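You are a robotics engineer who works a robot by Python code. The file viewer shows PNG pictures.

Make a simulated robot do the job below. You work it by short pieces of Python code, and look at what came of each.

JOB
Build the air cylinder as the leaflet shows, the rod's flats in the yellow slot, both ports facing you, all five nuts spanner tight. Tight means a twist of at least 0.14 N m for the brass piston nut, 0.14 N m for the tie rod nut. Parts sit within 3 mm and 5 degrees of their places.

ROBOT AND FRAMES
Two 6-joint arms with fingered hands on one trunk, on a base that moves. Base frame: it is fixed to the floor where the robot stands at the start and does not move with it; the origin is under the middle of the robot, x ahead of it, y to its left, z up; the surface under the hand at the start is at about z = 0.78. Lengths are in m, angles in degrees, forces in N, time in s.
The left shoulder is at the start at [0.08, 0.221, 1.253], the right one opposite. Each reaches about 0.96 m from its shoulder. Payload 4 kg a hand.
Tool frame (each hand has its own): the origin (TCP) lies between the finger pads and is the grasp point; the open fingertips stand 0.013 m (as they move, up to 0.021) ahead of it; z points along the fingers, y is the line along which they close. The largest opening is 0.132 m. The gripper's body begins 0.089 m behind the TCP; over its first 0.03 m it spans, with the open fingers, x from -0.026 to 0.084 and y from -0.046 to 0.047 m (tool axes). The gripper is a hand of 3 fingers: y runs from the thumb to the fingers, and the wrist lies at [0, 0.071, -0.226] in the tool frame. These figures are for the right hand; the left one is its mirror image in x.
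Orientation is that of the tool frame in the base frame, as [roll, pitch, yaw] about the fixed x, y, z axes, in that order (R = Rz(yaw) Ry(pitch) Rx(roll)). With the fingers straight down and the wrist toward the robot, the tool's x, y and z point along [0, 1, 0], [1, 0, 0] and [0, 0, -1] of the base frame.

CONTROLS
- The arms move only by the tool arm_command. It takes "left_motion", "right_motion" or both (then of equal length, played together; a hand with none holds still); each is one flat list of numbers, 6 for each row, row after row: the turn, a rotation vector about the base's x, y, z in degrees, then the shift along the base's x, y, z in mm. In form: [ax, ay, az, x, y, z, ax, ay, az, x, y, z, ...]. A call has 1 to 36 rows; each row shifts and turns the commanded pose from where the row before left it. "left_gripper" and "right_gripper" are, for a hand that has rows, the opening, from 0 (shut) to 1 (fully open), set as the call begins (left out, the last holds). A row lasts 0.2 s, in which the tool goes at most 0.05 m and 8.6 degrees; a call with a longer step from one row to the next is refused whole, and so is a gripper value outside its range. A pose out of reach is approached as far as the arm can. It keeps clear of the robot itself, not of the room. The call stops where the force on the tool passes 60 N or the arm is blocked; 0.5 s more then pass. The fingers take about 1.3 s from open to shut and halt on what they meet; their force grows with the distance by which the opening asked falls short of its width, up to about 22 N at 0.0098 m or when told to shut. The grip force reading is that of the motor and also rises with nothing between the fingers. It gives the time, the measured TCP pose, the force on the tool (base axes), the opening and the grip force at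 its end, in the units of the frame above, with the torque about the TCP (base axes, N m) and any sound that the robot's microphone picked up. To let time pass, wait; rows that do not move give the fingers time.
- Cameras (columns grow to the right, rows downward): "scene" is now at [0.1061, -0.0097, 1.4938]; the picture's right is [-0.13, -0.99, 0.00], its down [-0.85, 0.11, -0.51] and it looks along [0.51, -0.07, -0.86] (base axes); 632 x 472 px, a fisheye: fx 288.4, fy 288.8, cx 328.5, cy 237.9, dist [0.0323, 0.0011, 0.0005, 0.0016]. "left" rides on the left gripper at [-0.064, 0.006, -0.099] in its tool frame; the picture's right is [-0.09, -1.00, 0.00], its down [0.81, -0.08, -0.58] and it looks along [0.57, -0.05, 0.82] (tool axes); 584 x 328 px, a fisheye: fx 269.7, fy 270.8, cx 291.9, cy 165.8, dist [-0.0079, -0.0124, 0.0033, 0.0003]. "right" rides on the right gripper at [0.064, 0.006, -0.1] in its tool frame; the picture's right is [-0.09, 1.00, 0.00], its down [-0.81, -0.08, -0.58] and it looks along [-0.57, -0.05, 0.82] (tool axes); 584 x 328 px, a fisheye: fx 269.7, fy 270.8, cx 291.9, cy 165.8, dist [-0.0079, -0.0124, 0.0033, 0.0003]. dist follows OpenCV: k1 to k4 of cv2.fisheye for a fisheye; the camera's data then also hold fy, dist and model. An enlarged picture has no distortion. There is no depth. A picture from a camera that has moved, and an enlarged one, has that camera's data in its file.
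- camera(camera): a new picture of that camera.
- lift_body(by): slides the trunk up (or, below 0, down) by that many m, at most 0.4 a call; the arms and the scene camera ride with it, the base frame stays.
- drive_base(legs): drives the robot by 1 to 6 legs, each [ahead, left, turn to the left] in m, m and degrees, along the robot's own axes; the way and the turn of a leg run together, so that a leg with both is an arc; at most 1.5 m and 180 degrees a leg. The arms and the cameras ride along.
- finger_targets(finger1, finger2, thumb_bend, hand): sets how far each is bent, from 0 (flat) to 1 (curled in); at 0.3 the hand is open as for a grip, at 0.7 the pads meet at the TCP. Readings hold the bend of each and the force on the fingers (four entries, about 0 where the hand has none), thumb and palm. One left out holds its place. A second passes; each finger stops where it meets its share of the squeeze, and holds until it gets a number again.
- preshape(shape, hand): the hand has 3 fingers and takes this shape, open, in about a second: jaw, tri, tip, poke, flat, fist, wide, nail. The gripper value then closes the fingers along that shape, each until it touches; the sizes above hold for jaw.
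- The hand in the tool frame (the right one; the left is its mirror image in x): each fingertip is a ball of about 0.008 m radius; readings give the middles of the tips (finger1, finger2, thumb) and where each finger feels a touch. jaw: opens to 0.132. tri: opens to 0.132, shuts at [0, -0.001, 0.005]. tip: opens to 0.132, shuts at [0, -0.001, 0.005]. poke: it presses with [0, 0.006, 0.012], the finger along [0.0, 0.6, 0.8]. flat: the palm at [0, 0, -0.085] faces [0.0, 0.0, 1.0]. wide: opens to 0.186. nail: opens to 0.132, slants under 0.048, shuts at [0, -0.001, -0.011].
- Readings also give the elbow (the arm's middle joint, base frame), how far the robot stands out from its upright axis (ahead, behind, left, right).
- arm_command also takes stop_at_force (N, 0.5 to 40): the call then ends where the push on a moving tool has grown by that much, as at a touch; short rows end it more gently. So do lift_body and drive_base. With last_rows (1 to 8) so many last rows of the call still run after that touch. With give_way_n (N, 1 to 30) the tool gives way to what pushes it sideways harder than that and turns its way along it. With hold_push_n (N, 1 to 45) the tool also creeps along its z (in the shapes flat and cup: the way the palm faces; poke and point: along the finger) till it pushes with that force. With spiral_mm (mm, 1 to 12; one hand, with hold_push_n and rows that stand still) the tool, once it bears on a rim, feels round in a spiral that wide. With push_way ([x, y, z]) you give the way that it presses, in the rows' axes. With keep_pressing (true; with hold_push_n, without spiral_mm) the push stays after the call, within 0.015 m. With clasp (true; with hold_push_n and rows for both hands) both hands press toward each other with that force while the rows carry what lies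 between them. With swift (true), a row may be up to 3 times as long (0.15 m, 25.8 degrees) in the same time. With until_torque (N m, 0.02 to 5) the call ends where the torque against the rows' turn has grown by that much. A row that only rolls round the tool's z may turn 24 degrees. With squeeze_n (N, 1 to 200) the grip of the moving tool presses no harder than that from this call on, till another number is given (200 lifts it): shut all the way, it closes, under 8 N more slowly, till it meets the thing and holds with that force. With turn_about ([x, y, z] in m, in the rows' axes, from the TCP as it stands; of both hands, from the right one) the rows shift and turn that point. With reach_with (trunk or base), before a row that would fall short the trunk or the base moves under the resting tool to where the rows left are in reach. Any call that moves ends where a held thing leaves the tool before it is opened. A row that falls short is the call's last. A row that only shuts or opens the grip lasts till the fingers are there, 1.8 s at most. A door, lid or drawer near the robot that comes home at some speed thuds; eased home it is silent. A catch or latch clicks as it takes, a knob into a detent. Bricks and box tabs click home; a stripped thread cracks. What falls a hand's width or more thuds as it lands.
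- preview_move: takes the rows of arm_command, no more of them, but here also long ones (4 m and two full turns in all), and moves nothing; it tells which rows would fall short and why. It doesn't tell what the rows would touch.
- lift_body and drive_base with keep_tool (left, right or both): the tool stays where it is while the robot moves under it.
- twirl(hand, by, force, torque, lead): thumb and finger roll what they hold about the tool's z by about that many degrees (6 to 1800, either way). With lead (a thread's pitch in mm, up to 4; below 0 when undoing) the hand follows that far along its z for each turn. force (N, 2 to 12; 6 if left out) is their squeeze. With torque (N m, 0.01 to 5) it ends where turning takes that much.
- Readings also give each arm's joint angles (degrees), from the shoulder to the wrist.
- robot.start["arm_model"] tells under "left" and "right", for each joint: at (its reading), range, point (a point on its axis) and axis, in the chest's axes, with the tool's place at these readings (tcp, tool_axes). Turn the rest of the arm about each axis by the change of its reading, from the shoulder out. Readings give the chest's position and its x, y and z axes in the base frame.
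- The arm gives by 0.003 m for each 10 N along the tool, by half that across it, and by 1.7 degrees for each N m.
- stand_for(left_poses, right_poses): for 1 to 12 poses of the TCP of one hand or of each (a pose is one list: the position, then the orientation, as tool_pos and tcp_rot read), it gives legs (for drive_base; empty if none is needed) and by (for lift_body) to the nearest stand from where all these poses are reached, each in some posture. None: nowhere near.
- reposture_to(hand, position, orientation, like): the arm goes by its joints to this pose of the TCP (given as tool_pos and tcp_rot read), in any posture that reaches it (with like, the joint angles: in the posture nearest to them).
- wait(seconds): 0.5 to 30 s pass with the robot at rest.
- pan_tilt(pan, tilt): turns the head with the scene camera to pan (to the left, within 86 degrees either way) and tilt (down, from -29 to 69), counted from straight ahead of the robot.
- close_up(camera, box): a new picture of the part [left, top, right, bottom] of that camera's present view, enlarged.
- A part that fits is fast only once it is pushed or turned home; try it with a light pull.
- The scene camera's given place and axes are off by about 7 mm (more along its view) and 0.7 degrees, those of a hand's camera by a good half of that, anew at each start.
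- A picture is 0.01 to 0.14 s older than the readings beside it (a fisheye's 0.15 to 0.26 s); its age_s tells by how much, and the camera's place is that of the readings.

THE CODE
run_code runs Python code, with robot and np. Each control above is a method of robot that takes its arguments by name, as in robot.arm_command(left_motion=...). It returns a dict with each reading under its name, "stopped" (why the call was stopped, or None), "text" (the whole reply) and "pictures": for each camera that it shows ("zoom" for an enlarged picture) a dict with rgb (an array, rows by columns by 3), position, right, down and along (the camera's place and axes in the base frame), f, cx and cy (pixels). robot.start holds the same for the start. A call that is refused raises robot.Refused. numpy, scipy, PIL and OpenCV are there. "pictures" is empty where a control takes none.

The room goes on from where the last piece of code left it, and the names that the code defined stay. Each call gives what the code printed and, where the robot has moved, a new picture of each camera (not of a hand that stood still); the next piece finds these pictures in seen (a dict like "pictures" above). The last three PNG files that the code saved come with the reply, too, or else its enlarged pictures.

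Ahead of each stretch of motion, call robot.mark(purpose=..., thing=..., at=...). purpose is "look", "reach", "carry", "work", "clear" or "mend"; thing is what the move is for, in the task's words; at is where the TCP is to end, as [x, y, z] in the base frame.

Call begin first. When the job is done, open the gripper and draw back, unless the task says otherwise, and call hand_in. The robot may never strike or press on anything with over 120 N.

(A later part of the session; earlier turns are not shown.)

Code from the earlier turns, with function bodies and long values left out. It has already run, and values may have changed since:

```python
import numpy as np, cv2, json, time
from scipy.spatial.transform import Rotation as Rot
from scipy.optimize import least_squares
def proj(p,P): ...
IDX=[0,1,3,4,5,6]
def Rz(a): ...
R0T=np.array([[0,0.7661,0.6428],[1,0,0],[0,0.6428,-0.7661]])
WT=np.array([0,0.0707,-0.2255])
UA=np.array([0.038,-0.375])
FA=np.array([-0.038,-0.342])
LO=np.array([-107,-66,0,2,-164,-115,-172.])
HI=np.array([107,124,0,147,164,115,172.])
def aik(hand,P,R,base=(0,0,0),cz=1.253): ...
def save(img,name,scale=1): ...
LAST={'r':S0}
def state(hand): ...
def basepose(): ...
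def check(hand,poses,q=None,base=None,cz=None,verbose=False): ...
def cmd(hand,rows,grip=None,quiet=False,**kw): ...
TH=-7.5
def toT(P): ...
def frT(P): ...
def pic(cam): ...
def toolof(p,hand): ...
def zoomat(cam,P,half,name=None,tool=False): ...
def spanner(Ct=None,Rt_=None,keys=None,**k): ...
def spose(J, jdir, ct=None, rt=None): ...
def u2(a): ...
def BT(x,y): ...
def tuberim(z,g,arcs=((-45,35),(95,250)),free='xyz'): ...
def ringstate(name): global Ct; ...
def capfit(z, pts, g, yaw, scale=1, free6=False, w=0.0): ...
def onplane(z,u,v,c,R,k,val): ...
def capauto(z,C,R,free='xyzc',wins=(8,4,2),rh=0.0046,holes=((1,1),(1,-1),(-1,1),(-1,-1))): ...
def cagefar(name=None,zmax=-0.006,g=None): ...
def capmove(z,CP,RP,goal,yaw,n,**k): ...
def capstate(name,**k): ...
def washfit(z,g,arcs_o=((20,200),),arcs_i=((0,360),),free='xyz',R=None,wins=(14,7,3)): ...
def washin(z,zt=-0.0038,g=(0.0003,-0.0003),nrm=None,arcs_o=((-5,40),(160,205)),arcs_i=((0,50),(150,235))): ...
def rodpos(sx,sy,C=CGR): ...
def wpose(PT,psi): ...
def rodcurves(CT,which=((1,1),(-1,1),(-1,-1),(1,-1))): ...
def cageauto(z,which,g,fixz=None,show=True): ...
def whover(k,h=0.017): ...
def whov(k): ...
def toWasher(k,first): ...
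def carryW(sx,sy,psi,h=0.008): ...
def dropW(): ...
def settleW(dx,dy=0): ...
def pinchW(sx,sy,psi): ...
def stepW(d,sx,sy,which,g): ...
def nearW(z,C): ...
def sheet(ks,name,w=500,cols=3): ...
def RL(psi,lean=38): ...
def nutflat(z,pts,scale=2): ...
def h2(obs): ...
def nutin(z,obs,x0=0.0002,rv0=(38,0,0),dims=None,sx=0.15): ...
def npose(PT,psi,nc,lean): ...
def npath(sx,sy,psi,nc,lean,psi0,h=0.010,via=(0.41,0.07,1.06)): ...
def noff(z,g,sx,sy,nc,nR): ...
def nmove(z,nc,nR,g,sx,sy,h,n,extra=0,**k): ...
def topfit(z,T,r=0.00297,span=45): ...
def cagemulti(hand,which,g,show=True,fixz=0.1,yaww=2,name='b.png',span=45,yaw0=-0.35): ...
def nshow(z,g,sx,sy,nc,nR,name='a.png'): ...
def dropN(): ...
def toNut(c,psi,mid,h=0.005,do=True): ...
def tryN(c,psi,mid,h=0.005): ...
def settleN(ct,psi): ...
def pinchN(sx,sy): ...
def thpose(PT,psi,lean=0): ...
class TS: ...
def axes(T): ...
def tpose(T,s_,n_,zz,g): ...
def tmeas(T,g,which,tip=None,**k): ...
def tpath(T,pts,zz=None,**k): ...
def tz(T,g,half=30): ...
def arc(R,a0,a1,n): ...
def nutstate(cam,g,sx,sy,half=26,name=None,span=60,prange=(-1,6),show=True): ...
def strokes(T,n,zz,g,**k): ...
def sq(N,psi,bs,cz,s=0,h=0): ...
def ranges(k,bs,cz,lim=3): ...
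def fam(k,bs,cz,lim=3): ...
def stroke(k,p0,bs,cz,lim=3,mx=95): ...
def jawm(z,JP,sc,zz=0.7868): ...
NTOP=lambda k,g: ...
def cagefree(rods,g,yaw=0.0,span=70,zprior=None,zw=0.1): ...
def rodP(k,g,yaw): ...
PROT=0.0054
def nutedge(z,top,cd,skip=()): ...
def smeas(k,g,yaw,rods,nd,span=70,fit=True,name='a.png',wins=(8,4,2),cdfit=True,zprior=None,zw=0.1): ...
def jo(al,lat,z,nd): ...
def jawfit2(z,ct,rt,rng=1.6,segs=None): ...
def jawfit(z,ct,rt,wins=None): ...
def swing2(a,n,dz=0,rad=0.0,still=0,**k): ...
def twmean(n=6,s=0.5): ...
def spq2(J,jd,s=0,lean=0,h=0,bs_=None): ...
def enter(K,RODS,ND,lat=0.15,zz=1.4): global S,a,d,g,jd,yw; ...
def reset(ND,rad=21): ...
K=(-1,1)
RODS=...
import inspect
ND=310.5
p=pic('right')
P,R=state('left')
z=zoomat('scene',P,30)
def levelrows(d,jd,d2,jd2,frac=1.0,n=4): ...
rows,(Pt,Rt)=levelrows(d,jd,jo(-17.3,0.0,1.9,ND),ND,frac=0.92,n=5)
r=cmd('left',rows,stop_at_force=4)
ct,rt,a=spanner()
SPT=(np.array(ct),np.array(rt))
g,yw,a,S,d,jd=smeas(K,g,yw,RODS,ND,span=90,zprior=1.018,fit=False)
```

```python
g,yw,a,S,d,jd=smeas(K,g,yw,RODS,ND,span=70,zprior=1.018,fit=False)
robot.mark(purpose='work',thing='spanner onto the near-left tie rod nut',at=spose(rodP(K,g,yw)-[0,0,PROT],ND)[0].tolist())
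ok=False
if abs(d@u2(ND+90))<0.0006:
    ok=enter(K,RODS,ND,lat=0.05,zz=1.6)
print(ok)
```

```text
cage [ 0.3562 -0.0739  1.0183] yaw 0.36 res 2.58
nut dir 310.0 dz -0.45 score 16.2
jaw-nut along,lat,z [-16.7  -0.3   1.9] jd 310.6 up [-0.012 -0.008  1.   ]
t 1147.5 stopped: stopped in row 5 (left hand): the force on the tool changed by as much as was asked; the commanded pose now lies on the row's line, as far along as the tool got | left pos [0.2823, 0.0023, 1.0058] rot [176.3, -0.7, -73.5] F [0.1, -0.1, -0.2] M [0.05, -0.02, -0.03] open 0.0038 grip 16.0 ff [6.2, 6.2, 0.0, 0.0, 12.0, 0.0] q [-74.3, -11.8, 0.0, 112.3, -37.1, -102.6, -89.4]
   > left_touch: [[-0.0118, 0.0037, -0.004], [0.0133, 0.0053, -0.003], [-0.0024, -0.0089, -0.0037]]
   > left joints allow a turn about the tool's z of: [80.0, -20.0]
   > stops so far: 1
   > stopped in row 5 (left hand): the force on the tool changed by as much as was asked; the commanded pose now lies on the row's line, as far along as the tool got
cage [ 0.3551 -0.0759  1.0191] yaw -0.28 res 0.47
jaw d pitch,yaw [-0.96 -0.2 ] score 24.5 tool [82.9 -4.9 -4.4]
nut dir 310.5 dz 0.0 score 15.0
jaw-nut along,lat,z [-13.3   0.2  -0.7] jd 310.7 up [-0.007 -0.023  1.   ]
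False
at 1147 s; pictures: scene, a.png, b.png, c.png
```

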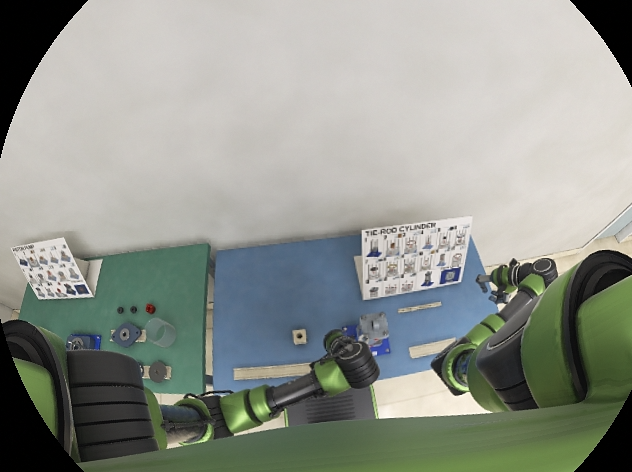

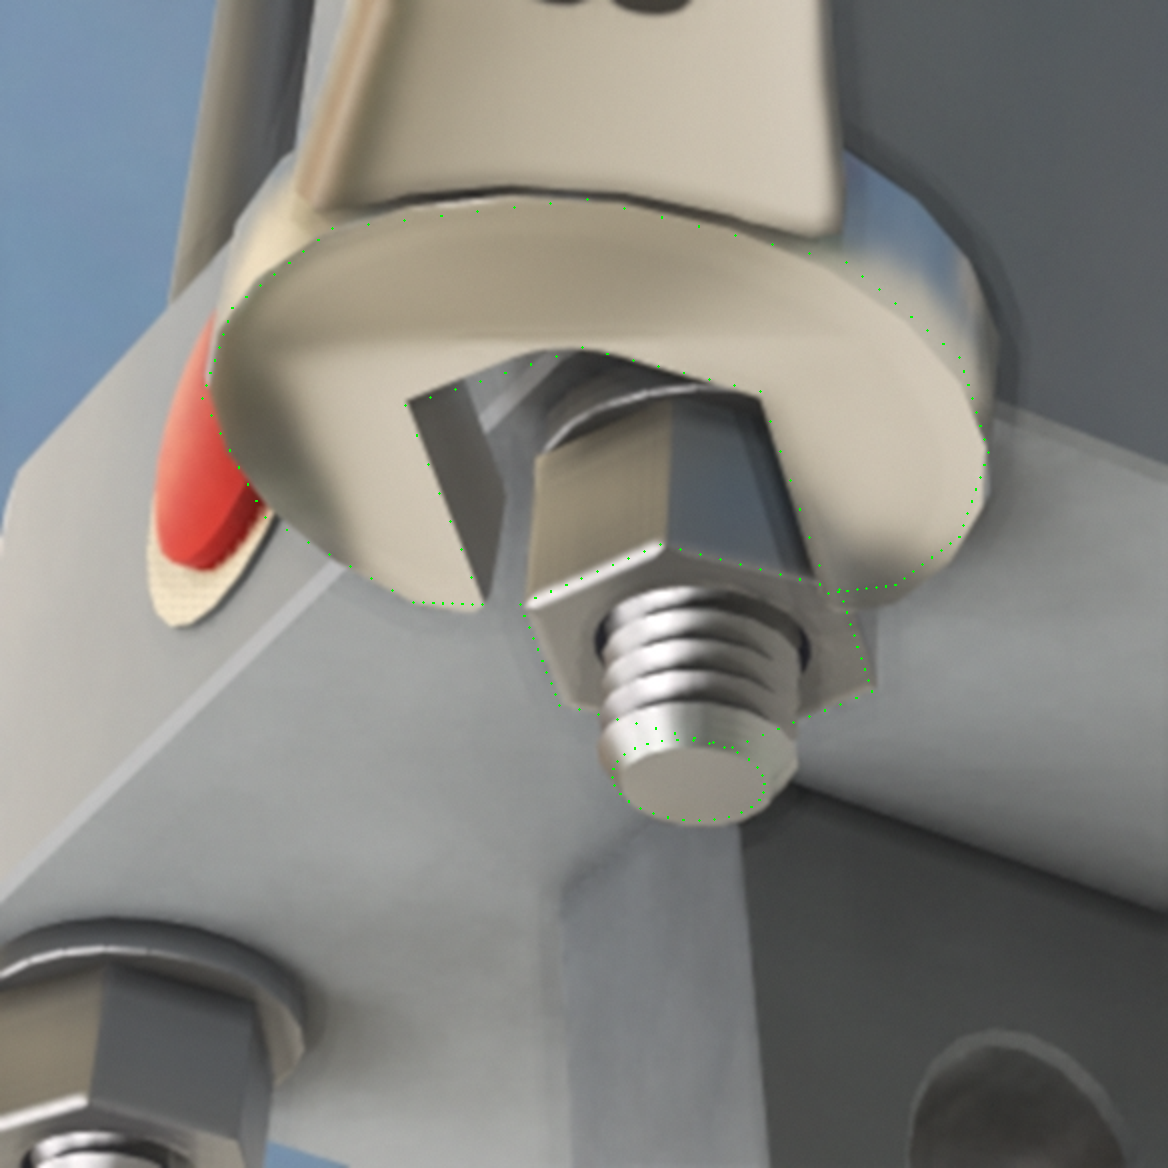

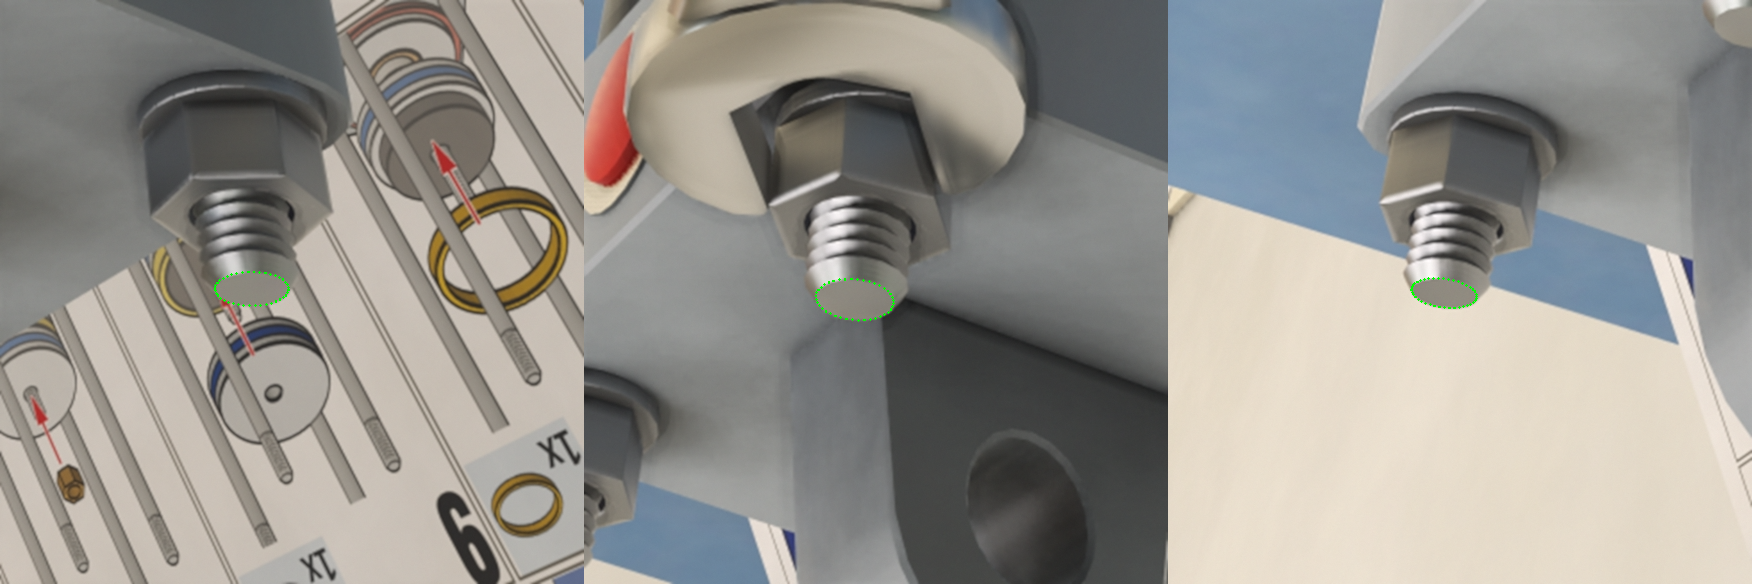

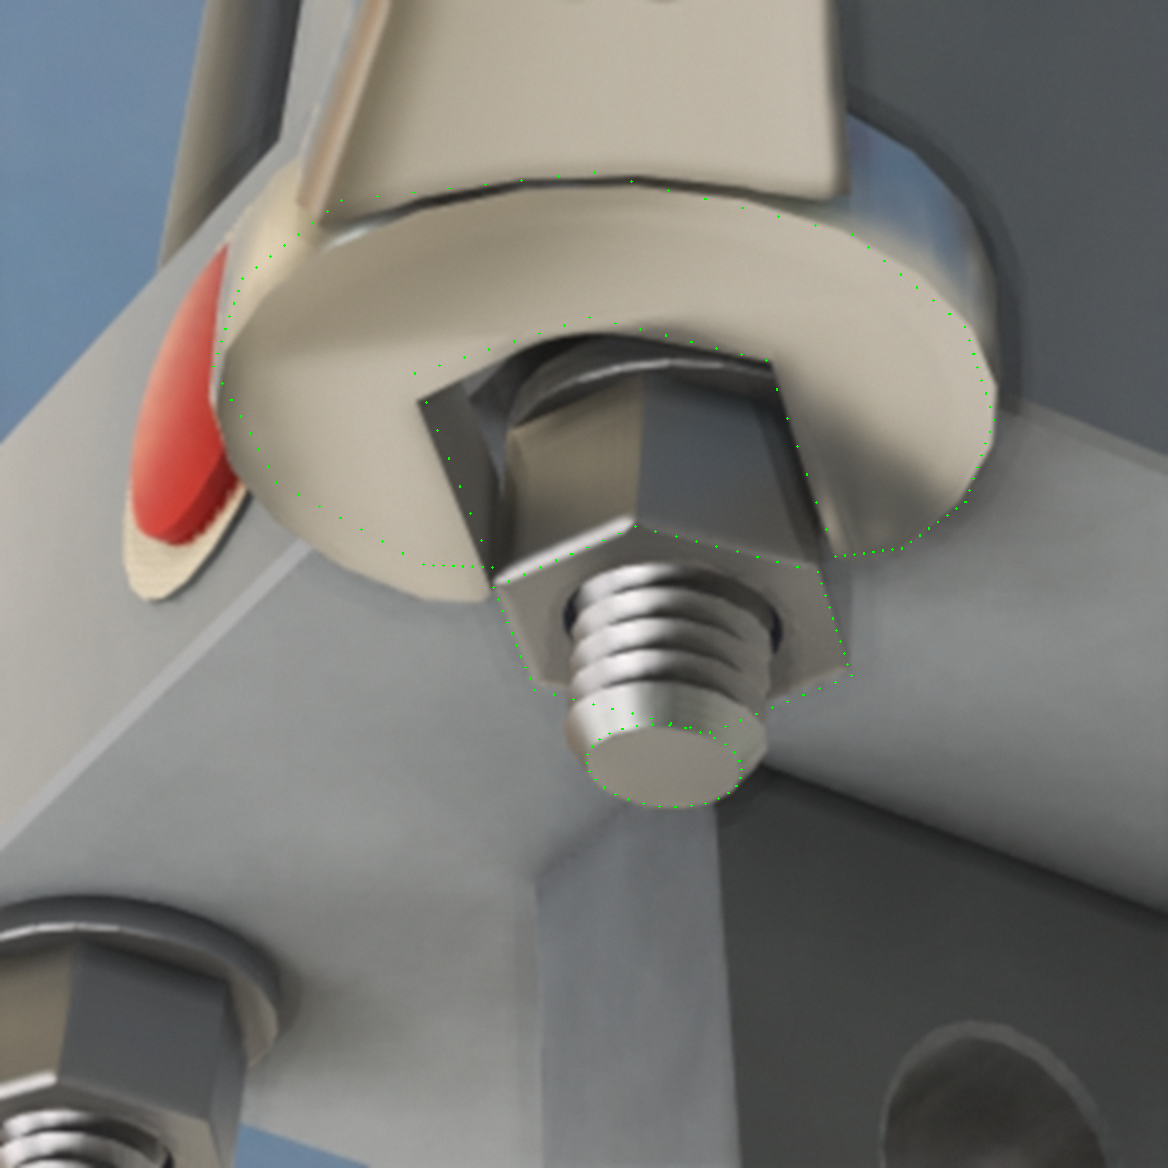

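```python
SA=SPT
ct,rt,a=spanner(SPT[0]+[0,0,0.001],SPT[1]@Rot.from_rotvec(np.radians([-5,0,0])).as_matrix())
SPT=(np.array(ct),np.array(rt))
g,yw,a,S,d,jd=smeas(K,g,yw,RODS,ND,span=70,zprior=1.018,fit=False)
P,R=state('left'); z=zoomat('scene',frT(rodP(K,g,yw)),12); save(z['rgb'],'c.png')
```

```text
{'jr': 0.99, 'jl': 0.94, 'tr': 0.72, '13': 0.99, 'G': 0.67, 'BE': 0.82} res 5.3
jaw in tool [83.  -5.1 -4.9] jaw dir/up in tool [ 0.959 -0.281  0.022] [ 0.017 -0.02  -1.   ] | bench [ 0.3188 -0.0373  1.0135] dir -49.9 up [0.078 0.029 0.997]
cage [ 0.3551 -0.0759  1.0191] yaw -0.27 res 0.47
nut dir 310.5 dz -0.45 score 14.8
jaw-nut along,lat,z [-13.1   0.4  -0.2] jd 310.1 up [0.078 0.029 0.997]
at 1147 s; pictures: b.png, a.png, c.png
```

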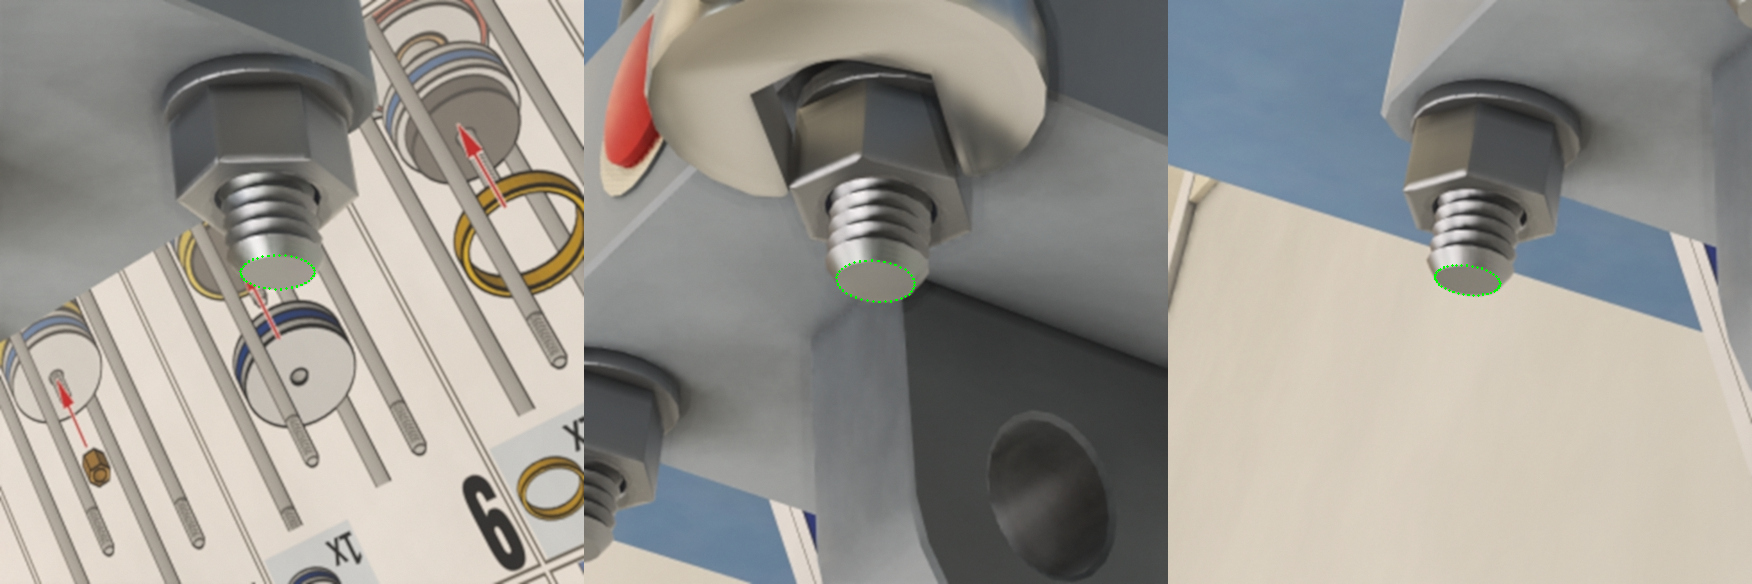

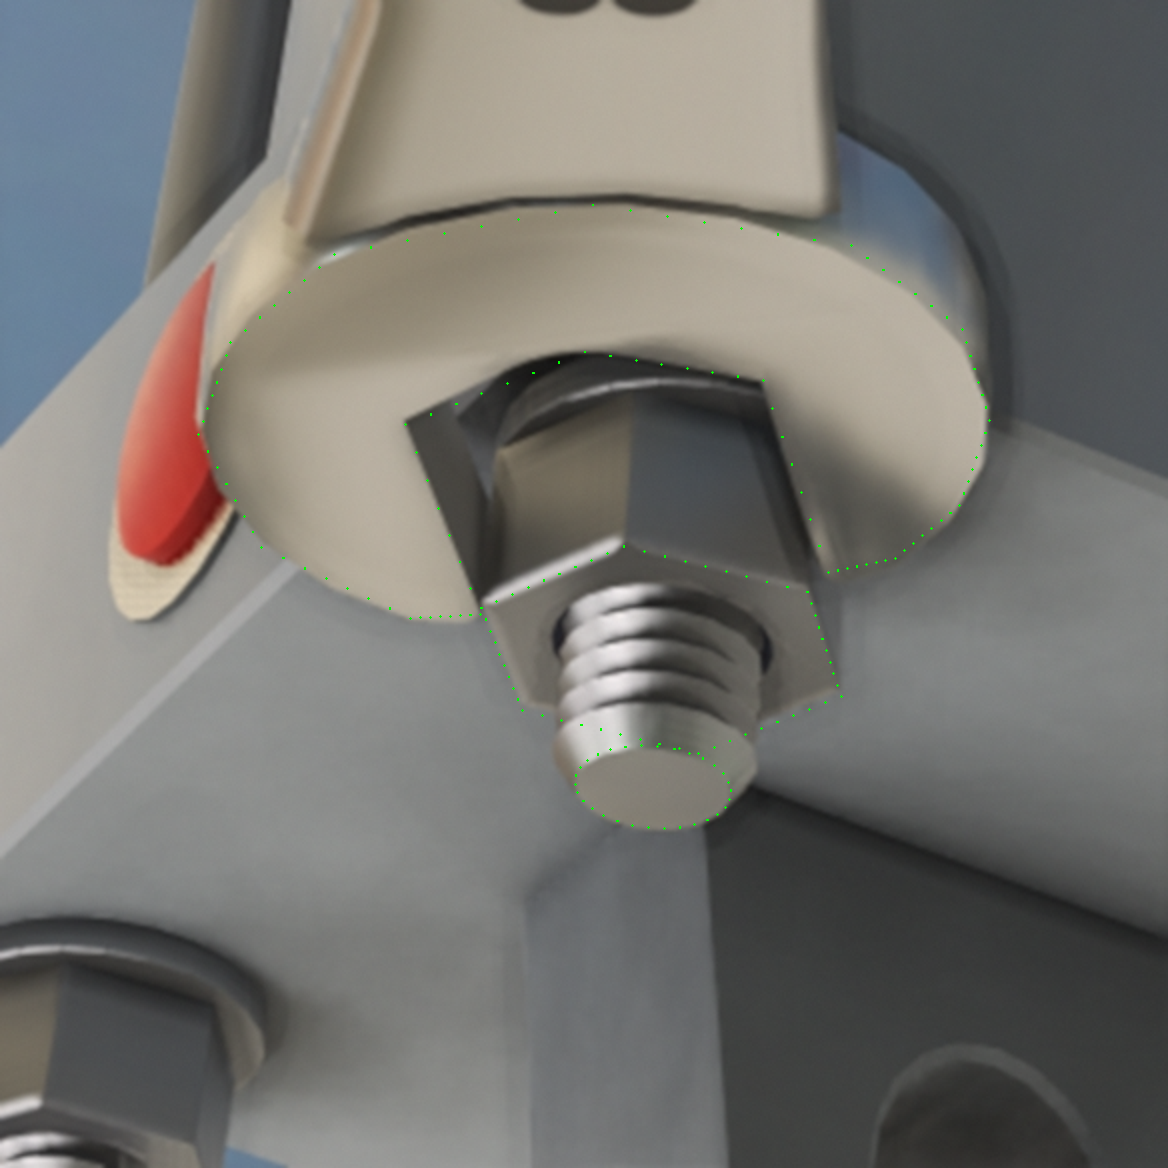

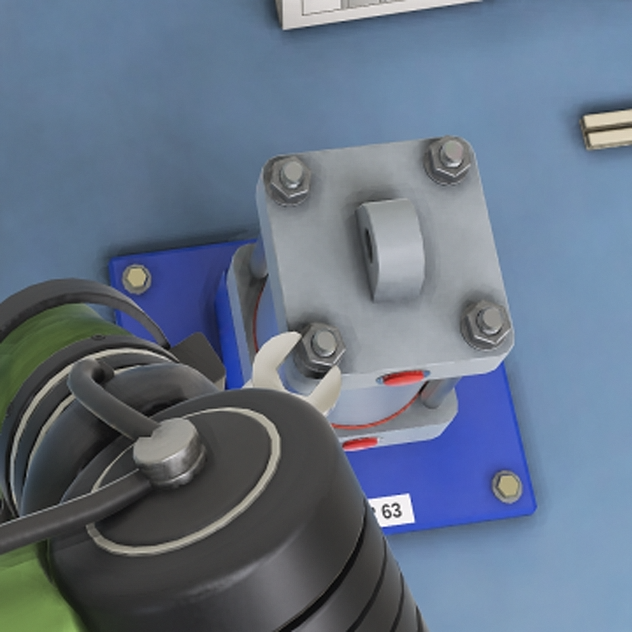

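```python
rows,(Pt,Rt)=levelrows(d,jd,jo(-13.2,0.1,1.7,ND),jd,frac=0.75,n=3)
r=cmd('left',rows,stop_at_force=4)
ct,rt,a=spanner()
SPT=(np.array(ct),np.array(rt))
g,yw,a,S,d,jd=smeas(K,g,yw,RODS,ND,span=70,zprior=1.018,fit=False)
```

```text
t 1148.7 stopped: None | left pos [0.2831, 0.0025, 1.0083] rot [179.6, -1.1, -73.6] F [1.3, -0.2, -1.2] M [0.02, 0.03, 0.11] open 0.0019 grip 16.3 ff [8.6, 0.1, 0.1, 0.0, 10.0, 0.0] q [-76.6, -11.7, 0.0, 111.9, -40.4, -103.5, -87.9]
   > left_touch: [[-0.0127, 0.0054, -0.0029], -, [-0.0015, -0.007, -0.0026]]
   > left joints allow a turn about the tool's z of: [80.0, -20.0]
   > stops so far: 1
{'jr': 0.76, 'jl': 0.78, '13': 0.69} res 0.0
jaw in tool [85.7 -5.9 -3.2] jaw dir/up in tool [ 0.945 -0.327 -0.019] [-0.086 -0.192 -0.978] | bench [ 0.3215 -0.0392  1.0133] dir -46.9 up [0.139 0.175 0.975]
cage [ 0.3554 -0.0756  1.0186] yaw -0.19 res 0.57
nut dir 311.0 dz -0.45 score 14.3
jaw-nut along,lat,z [-9.9  0.9  0.1] jd 313.1 up [0.139 0.175 0.975]
at 1149 s; pictures: scene, left, b.png, a.png
```

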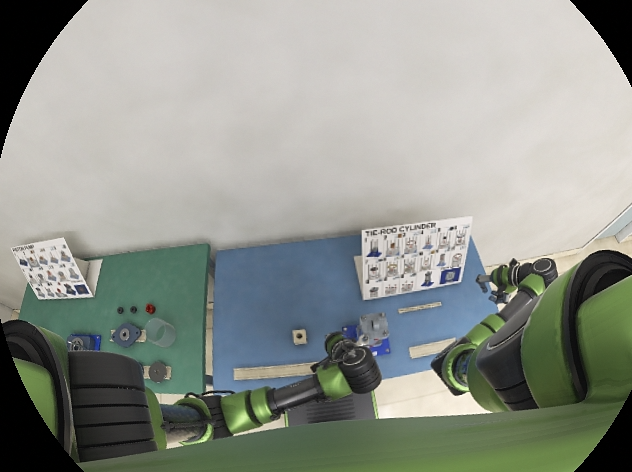

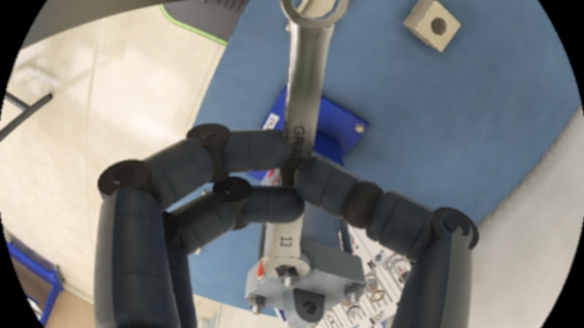

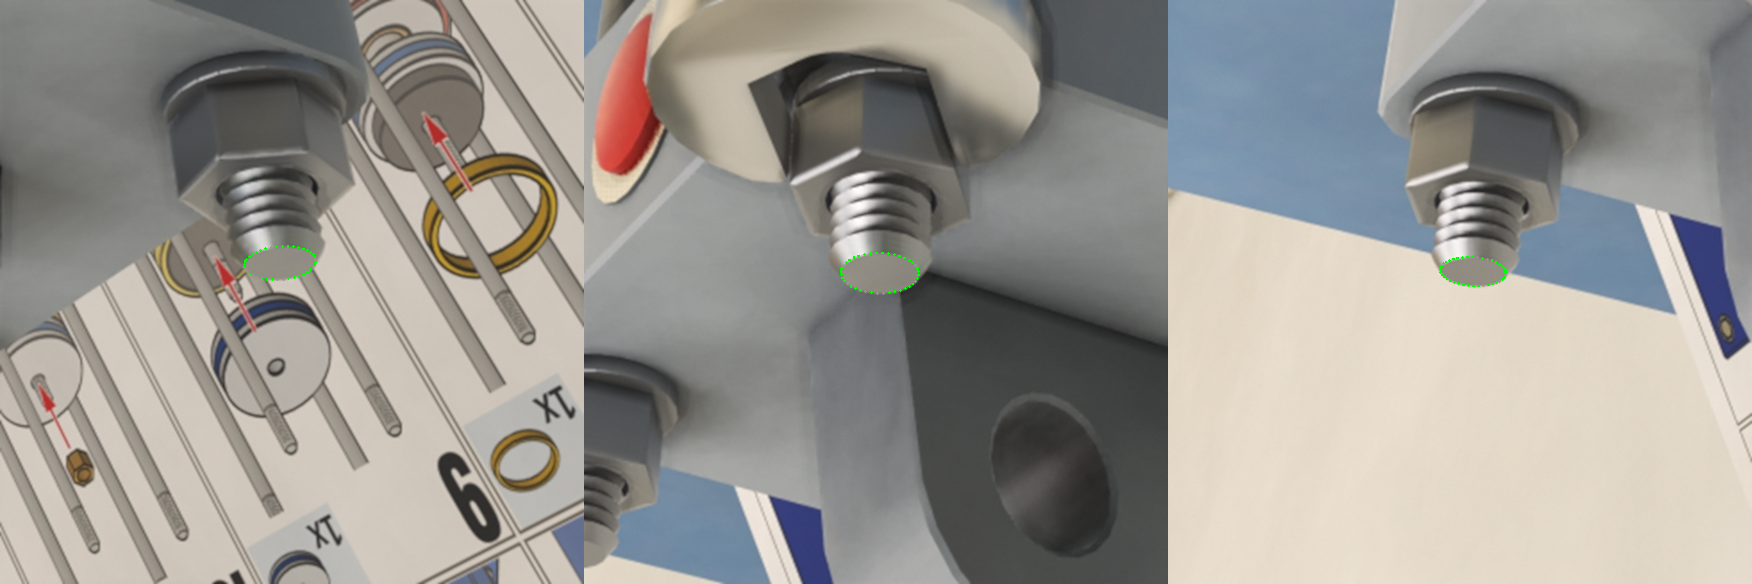

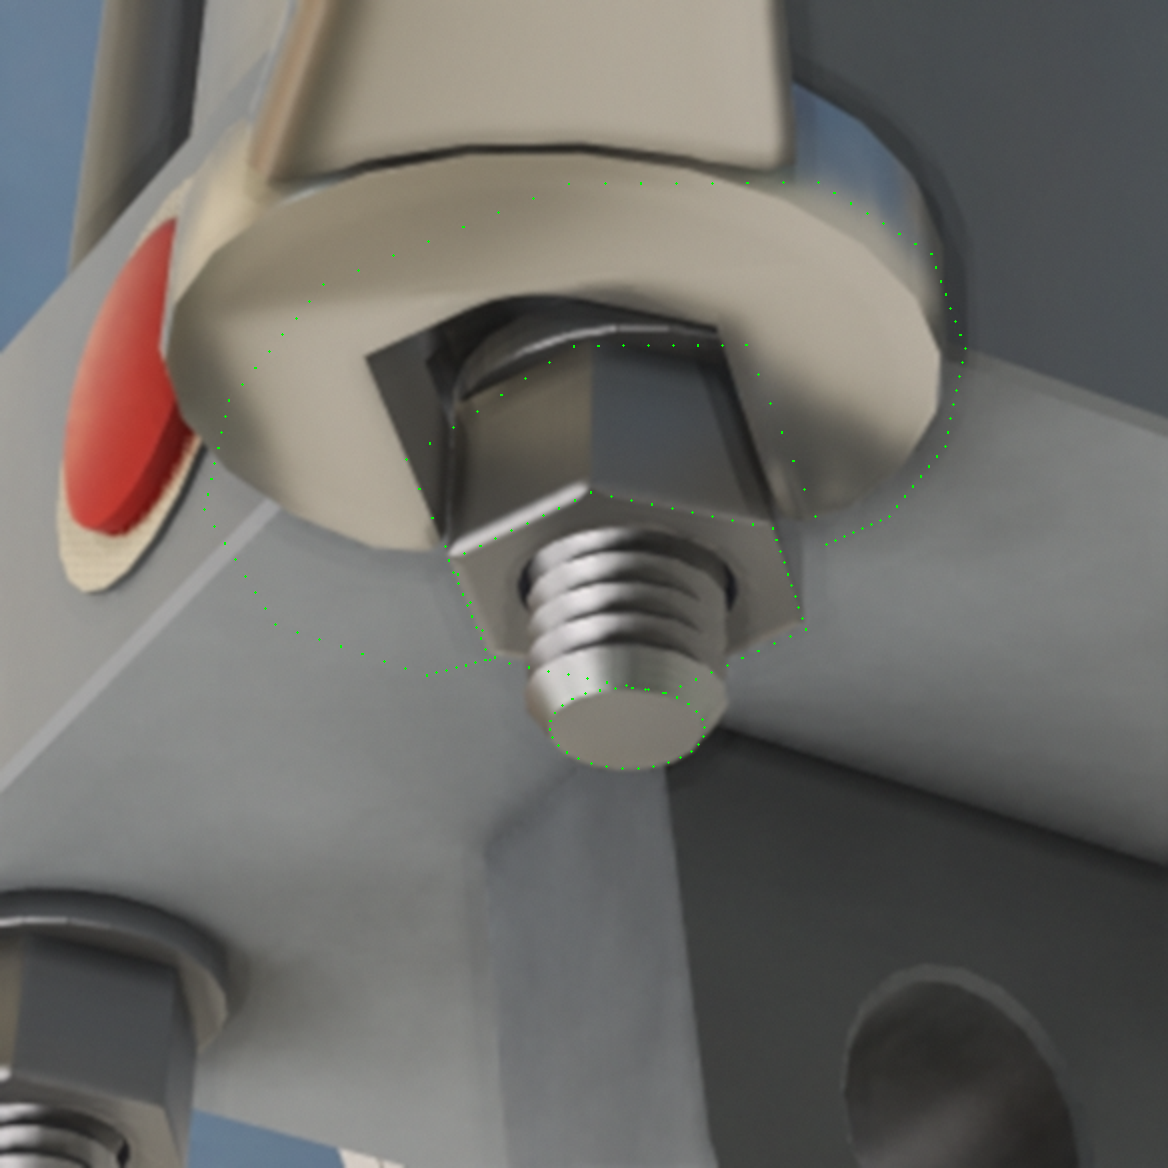

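```python
r=LAST['r']
print(r['text'])
z=robot.close_up(camera='left',box=[250,125,350,225])['pictures']['zoom']; save(z['rgb'],'c.png')
z=robot.close_up(camera='left',box=[262,0,362,60])['pictures']['zoom']; save(z['rgb'],'b.png')
z=zoomat('scene',frT(rodP(K,g,yw)),8); save(z['rgb'],'a.png')
```

```text
clock: 1148.7
left_tool_pos: [0.2831, 0.0025, 1.0083]
left_tcp_rot: [179.6, -1.1, -73.6]
left_force: [1.3, -0.2, -1.2]
left_moment: [0.02, 0.03, 0.11]
left_opening: 0.0019
left_finger_force: 16.3
left_shape: nail
left_bend: [0.73, 0.78, 0.57]
left_finger forces: [8.6, 0.1, 0.1, 0.0, 10.0, 0.0]
left_fingertips: [[-0.0119, 0.0103, -0.0102], [0.0125, 0.0029, -0.015], [0.0, -0.0087, -0.0127]]
left_touch: [[-0.0127, 0.0054, -0.0029], -, [-0.0015, -0.007, -0.0026]]
left_joint angles: [-76.6, -11.7, 0.0, 111.9, -40.4, -103.5, -87.9]
left_elbow: [0.179, 0.3328, 1.2115]
right_tool_pos: [0.3187, -0.5072, 1.0149]
right_tcp_rot: [179.9, 0.2, -52.5]
right_force: [-0.1, -0.2, -0.6]
right_moment: [0.02, -0.01, -0.01]
right_opening: 0.0139
right_finger_force: 0.2
right_shape: nail
right_bend: [0.72, 0.71, 0.52]
right_finger forces: [0.0, 0.0, 0.0, 0.0, 0.0, 0.0]
right_fingertips: [[0.0126, 0.0147, -0.0104], [-0.013, 0.0156, -0.0114], [-0.0001, -0.0154, -0.0114]]
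right_joint angles: [63.9, 6.6, 0.0, 93.9, 40.2, -110.1, 82.4]
right_elbow: [0.1525, -0.2237, 1.2191]
left joints allow a turn about the tool's z of: [80.0, -20.0]
trunk travel left (down, up): [-0.838, 0.002]
robot x, y, heading: [0.0731, 0.0805, -7.4]
stands out: [0.382, 0.29, 0.326, 0.668]
chest position: [0.0757, 0.0794, 1.5865]
chest axes: [[0.9919, -0.1273, -0.0011], [0.1273, 0.9919, 0.001], [0.001, -0.0012, 1.0]]
head pan, tilt: [-7.5, 58.9]
stops so far: 1
at 1149 s; pictures: c.png, b.png, a.png
```

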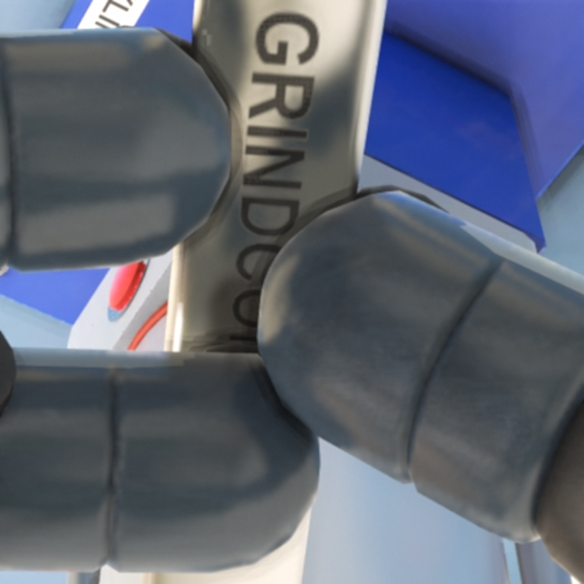

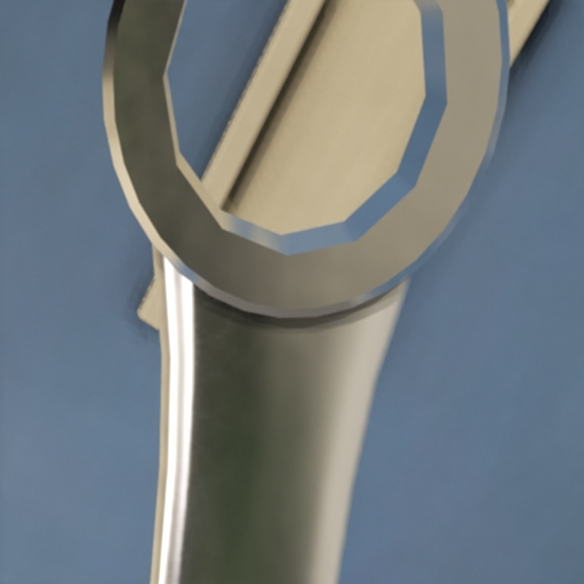

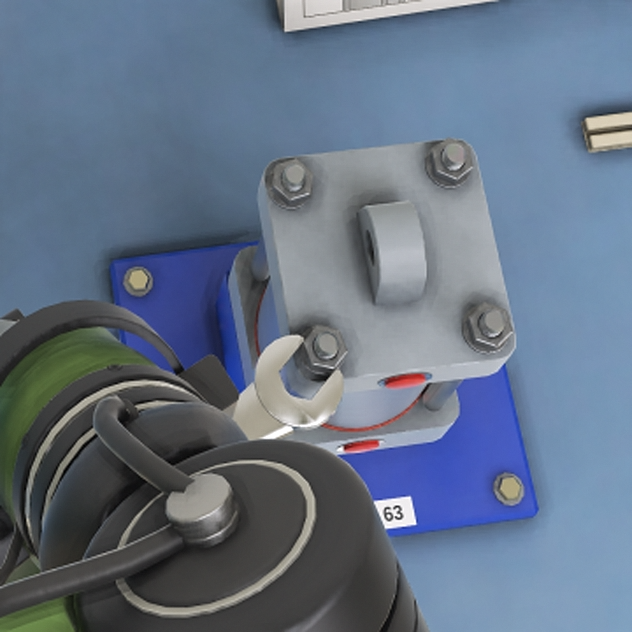

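```python
P,R=state('left'); bs,cz=basepose()
ringT=toT(P+R@np.array([-0.058,0.002,-0.003])); print('hold point',ringT, 'TCP',toT(P), bs,cz)
for j in robot.start['arm_model']['right']['joints'] if isinstance(robot.start['arm_model']['right'],dict) and 'joints' in robot.start['arm_model']['right'] else []: print(j)
def RH(head,pitch,roll):
    # right hand: z along heading (bench deg), pitch up +, roll 0 = thumb on top
    z=np.array([np.cos(np.radians(pitch)),0,np.sin(np.radians(pitch))]); y=np.array([np.sin(np.radians(pitch)),0,-np.cos(np.radians(pitch))]); x=np.cross(y,z)
    return Rz(TH+head)@np.c_[x,y,z]@Rz(roll)
for roll in (0,180):
  for pitch in (-30,-15,0,15):
    row=[]
    for head in (10,24,35,45,55,70,90):
        o=aik('right',frT(ringT),RH(head,pitch,roll),bs,cz)
        row.append((head,[(int(m)) for q,m in o]) if o else (head,None))
    print(roll,pitch,row)
```

```text
hold point [0.255  0.0917 1.0102] TCP [0.2804 0.0394 1.0083] (np.float64(0.07212928657954717), 0.0794, np.float64(-7.31333668248279)) 1.5865
0 -30 [(10, [-14, -14]), (24, [-19, -19]), (35, [-22, -22]), (45, [-21, -21]), (55, [-10, -10]), (70, [23, 23]), (90, [17, 17])]
0 -15 [(10, [-15, -15]), (24, [-21, -21]), (35, [-24, -24]), (45, [-25, -25]), (55, [-18, -18]), (70, [24, 24]), (90, [5, 5])]
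0 0 [(10, [-15, -15]), (24, [-17, -17]), (35, [-19, -19]), (45, [-18, -18]), (55, [-4, -4]), (70, [12, 12]), (90, [-3, -3])]
0 15 [(10, None), (24, [-25, -25]), (35, [-19, -19]), (45, [-14, -14]), (55, [-9, -9]), (70, [-8, -8]), (90, [-18, -18])]
180 -30 [(10, [4, 3]), (24, [5, 3]), (35, [9, 2]), (45, [17, 0]), (55, [22, -7]), (70, [22, -8]), (90, [26, 2])]
180 -15 [(10, [-6, -6]), (24, [-8, -8]), (35, [-7, -7]), (45, [-1, -1]), (55, [16, 13]), (70, [19, 11]), (90, [27, 20])]
180 0 [(10, [-13, -13]), (24, [-17, -17]), (35, [-19, -19]), (45, [-18, -18]), (55, [-4, -4]), (70, [21, 21]), (90, [31, 31])]
180 15 [(10, [-15, -15]), (24, [-21, -21]), (35, [-24, -24]), (45, [-25, -25]), (55, [-18, -18]), (70, [27, 27]), (90, [33, 33])]
at 1149 s; pictures: none, as the robot has not moved
```

```python
print(LO,HI,np.linalg.norm(UA),np.linalg.norm(FA),UA,FA,WT,R0T)
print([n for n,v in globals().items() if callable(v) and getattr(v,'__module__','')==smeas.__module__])
p=pic('right'); Pr,Rr=toolof(p,'right')
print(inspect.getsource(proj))
def hitplane(p,uv,P0,n):
    f=lambda x: np.r_[(proj(p,x)-np.array(uv))/100,(x-P0)@n*100]
    return least_squares(f,P0+0.0).x
for nm,uv,x in (('f tip',(322,143),0.012),('f j3',(385,138),0.012),('f j2',(463,178),0.012),('f base',(458,320),0.012),('f2 tip',(326,187),-0.012),('f2 j3',(378,185),-0.012),('t tip',(255,173),0),('t j3',(206,193),0),('t j2',(120,228),0),('t base',(150,320),0)):
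    X=hitplane(p,uv,Pr+Rr@np.array([x,0,-0.02]),Rr[:,0]); print(nm,(Rr.T@(X-Pr)*1000).round(1))
```

```text
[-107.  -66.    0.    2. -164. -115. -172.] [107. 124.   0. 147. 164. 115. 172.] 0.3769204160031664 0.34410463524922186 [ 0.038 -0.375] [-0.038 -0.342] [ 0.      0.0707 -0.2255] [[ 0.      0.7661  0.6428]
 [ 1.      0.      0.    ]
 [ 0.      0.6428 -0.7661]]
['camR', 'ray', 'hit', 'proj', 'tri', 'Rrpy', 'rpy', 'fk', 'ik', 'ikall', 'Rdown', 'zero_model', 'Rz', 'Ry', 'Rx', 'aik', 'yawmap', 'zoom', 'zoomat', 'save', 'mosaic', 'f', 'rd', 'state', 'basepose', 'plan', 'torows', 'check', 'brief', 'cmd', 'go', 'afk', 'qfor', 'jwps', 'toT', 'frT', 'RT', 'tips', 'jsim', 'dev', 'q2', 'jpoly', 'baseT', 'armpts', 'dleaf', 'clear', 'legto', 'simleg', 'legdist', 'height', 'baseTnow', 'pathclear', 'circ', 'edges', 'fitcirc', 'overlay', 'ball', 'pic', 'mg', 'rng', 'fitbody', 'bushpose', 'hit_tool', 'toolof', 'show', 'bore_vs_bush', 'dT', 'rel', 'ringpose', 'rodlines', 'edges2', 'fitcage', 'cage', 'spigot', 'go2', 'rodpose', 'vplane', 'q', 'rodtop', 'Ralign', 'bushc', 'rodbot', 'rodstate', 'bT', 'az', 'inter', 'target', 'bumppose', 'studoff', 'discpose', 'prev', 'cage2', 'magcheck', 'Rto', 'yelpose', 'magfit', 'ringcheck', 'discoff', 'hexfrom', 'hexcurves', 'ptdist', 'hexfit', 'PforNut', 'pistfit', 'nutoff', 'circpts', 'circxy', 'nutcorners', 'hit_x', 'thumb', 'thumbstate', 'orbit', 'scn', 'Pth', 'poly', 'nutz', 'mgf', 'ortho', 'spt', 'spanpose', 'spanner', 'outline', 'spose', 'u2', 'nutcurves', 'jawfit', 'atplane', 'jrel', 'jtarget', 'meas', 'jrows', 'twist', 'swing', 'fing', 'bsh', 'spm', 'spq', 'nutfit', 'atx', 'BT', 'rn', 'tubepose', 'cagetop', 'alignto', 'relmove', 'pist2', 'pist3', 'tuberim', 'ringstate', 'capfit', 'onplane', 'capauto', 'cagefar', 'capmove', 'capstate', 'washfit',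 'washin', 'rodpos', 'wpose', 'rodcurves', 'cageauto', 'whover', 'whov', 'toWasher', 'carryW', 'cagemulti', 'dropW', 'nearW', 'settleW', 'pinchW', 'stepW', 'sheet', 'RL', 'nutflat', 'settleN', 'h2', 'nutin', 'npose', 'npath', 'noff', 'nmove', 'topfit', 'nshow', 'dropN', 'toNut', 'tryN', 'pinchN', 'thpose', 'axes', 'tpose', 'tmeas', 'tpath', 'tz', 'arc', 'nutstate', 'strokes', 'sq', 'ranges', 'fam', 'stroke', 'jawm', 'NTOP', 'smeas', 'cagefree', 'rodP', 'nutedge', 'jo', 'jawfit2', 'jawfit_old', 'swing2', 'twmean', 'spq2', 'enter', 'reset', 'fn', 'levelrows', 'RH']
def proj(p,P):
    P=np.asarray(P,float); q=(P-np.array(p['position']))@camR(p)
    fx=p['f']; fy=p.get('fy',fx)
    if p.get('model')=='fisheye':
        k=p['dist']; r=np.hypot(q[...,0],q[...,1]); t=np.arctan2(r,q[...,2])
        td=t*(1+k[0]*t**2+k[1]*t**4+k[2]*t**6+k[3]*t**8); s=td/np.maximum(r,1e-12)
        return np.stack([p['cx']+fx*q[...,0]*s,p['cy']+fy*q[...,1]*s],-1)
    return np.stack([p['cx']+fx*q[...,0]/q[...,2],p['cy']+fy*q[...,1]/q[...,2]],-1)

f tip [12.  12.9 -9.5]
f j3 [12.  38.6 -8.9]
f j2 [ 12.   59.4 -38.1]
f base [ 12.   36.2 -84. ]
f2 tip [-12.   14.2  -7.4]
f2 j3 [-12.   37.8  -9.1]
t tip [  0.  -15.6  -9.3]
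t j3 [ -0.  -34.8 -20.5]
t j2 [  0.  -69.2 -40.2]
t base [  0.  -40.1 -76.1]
at 1149 s; pictures: none, as the robot has not moved
```

```python
C=toT(P+R@np.array([-0.05,0.001,0.0]))
print(C)
def restpose(head,pitch,roll,pt,Ctop,rad=0.009):
    Rr=RH(head,pitch,roll); return frT(Ctop)-[0,0,rad]-Rr@np.array(pt),Rr
for roll,pt,pitches in ((180,(0,0.049,-0.0235),(25,35)),(90,(-0.012,0.027,-0.01),(15,25)),(-90,(-0.012,0.027,-0.01),(15,25)),(0,(0,-0.069,-0.04),(0,15,30))):
  for pitch in pitches:
    for head in (60,70,80):
        Pq,Rq=restpose(head,pitch,roll,pt,C)
        o=aik('right',Pq,Rq,bs,cz)
        print(roll,pitch,head,'xz',Rq[2,0].round(2),'TCP',toT(Pq).round(3),[(np.round(q[IDX]).astype(int).tolist(),int(m)) for q,m in o])
```

```text
[0.2592 0.0847 1.0073]
180 25 60 xz -0.0 TCP [0.28  0.121 0.964] [([-67, -24, 61, -169, -39, 173], -4), ([-67, -24, 61, 11, 39, -7], 40)]
180 25 70 xz -0.0 TCP [0.274 0.124 0.964] [([-35, -23, 61, 131, -46, -152], 20), ([-35, -23, 61, -49, 46, 28], 42)]
180 25 80 xz -0.0 TCP [0.266 0.126 0.964] [([-18, -21, 60, 103, -61, -141], 31), ([-18, -21, 60, -77, 61, 39], 45)]
180 35 60 xz -0.0 TCP [0.283 0.126 0.972] [([-66, -16, 46, -173, -55, 177], -9), ([-66, -16, 46, 7, 55, -3], 41)]
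180 35 70 xz -0.0 TCP [0.275 0.129 0.972] [([-41, -15, 46, 146, -59, -164], 8), ([-41, -15, 46, -34, 59, 16], 43)]
180 35 80 xz -0.0 TCP [0.267 0.131 0.972] [([-26, -13, 44, 119, -68, -153], 18), ([-26, -13, 44, -61, 68, 27], 42)]
90 15 60 xz -0.97 TCP [0.289 0.082 0.989] [([-110, -23, 60, -96, -100, 62], -3), ([-110, -23, 60, 84, 100, -118], -3)]
90 15 70 xz -0.97 TCP [0.289 0.087 0.989] [([-81, -26, 61, -128, -79, 72], 26), ([-81, -26, 61, 52, 79, -108], 26)]
90 15 80 xz -0.97 TCP [0.288 0.093 0.989] [([-30, -25, 61, 171, -66, 105], -6), ([-30, -25, 61, -9, 66, -75], 40)]
90 25 60 xz -0.91 TCP [0.29  0.083 0.992] [([-102, -14, 43, -104, -104, 77], 5), ([-102, -14, 43, 76, 104, -103], 5)]
90 25 70 xz -0.91 TCP [0.289 0.089 0.992] [([-78, -17, 45, -133, -90, 85], 24), ([-78, -17, 45, 47, 90, -95], 24)]
90 25 80 xz -0.91 TCP [0.288 0.094 0.992] [([-42, -17, 45, -175, -81, 104], -11), ([-42, -17, 45, 5, 81, -76], 33)]
-90 15 60 xz 0.97 TCP [0.239 0.104 1.013] [([-14, -28, 69, 100, -97, -59], 18), ([-14, -28, 69, -80, 97, 121], 18)]
-90 15 70 xz 0.97 TCP [0.236 0.1   1.013] [([-2, -24, 68, 84, -111, -56], 4), ([-2, -24, 68, -96, 111, 124], 4)]
-90 15 80 xz 0.97 TCP [0.234 0.096 1.013] [([-1, -20, 66, 76, -119, -55], -4), ([-1, -20, 66, -104, 119, 125], -4)]
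-90 25 60 xz 0.91 TCP [0.238 0.102 1.013] [([-22, -21, 55, 108, -101, -73], 14), ([-22, -21, 55, -72, 101, 107], 14)]
-90 25 70 xz 0.91 TCP [0.235 0.098 1.013] [([-9, -18, 54, 90, -113, -68], 1), ([-9, -18, 54, -90, 113, 112], 1)]
-90 25 80 xz 0.91 TCP [0.233 0.093 1.013] [([-5, -14, 51, 80, -121, -67], -6), ([-5, -14, 51, -100, 121, 113], -6)]
0 0 60 xz 0.0 TCP [0.279 0.119 0.929] []
0 0 70 xz 0.0 TCP [0.273 0.122 0.929] []
0 0 80 xz 0.0 TCP [0.266 0.124 0.929] []
0 15 60 xz 0.0 TCP [0.287 0.134 0.942] []
0 15 70 xz 0.0 TCP [0.279 0.138 0.942] []
0 15 80 xz 0.0 TCP [0.269 0.14  0.942] []
0 30 60 xz 0.0 TCP [0.294 0.145 0.959] []
0 30 70 xz 0.0 TCP [0.283 0.15  0.959] []
0 30 80 xz 0.0 TCP [0.271 0.153 0.959] []
at 1149 s; pictures: none, as the robot has not moved
```

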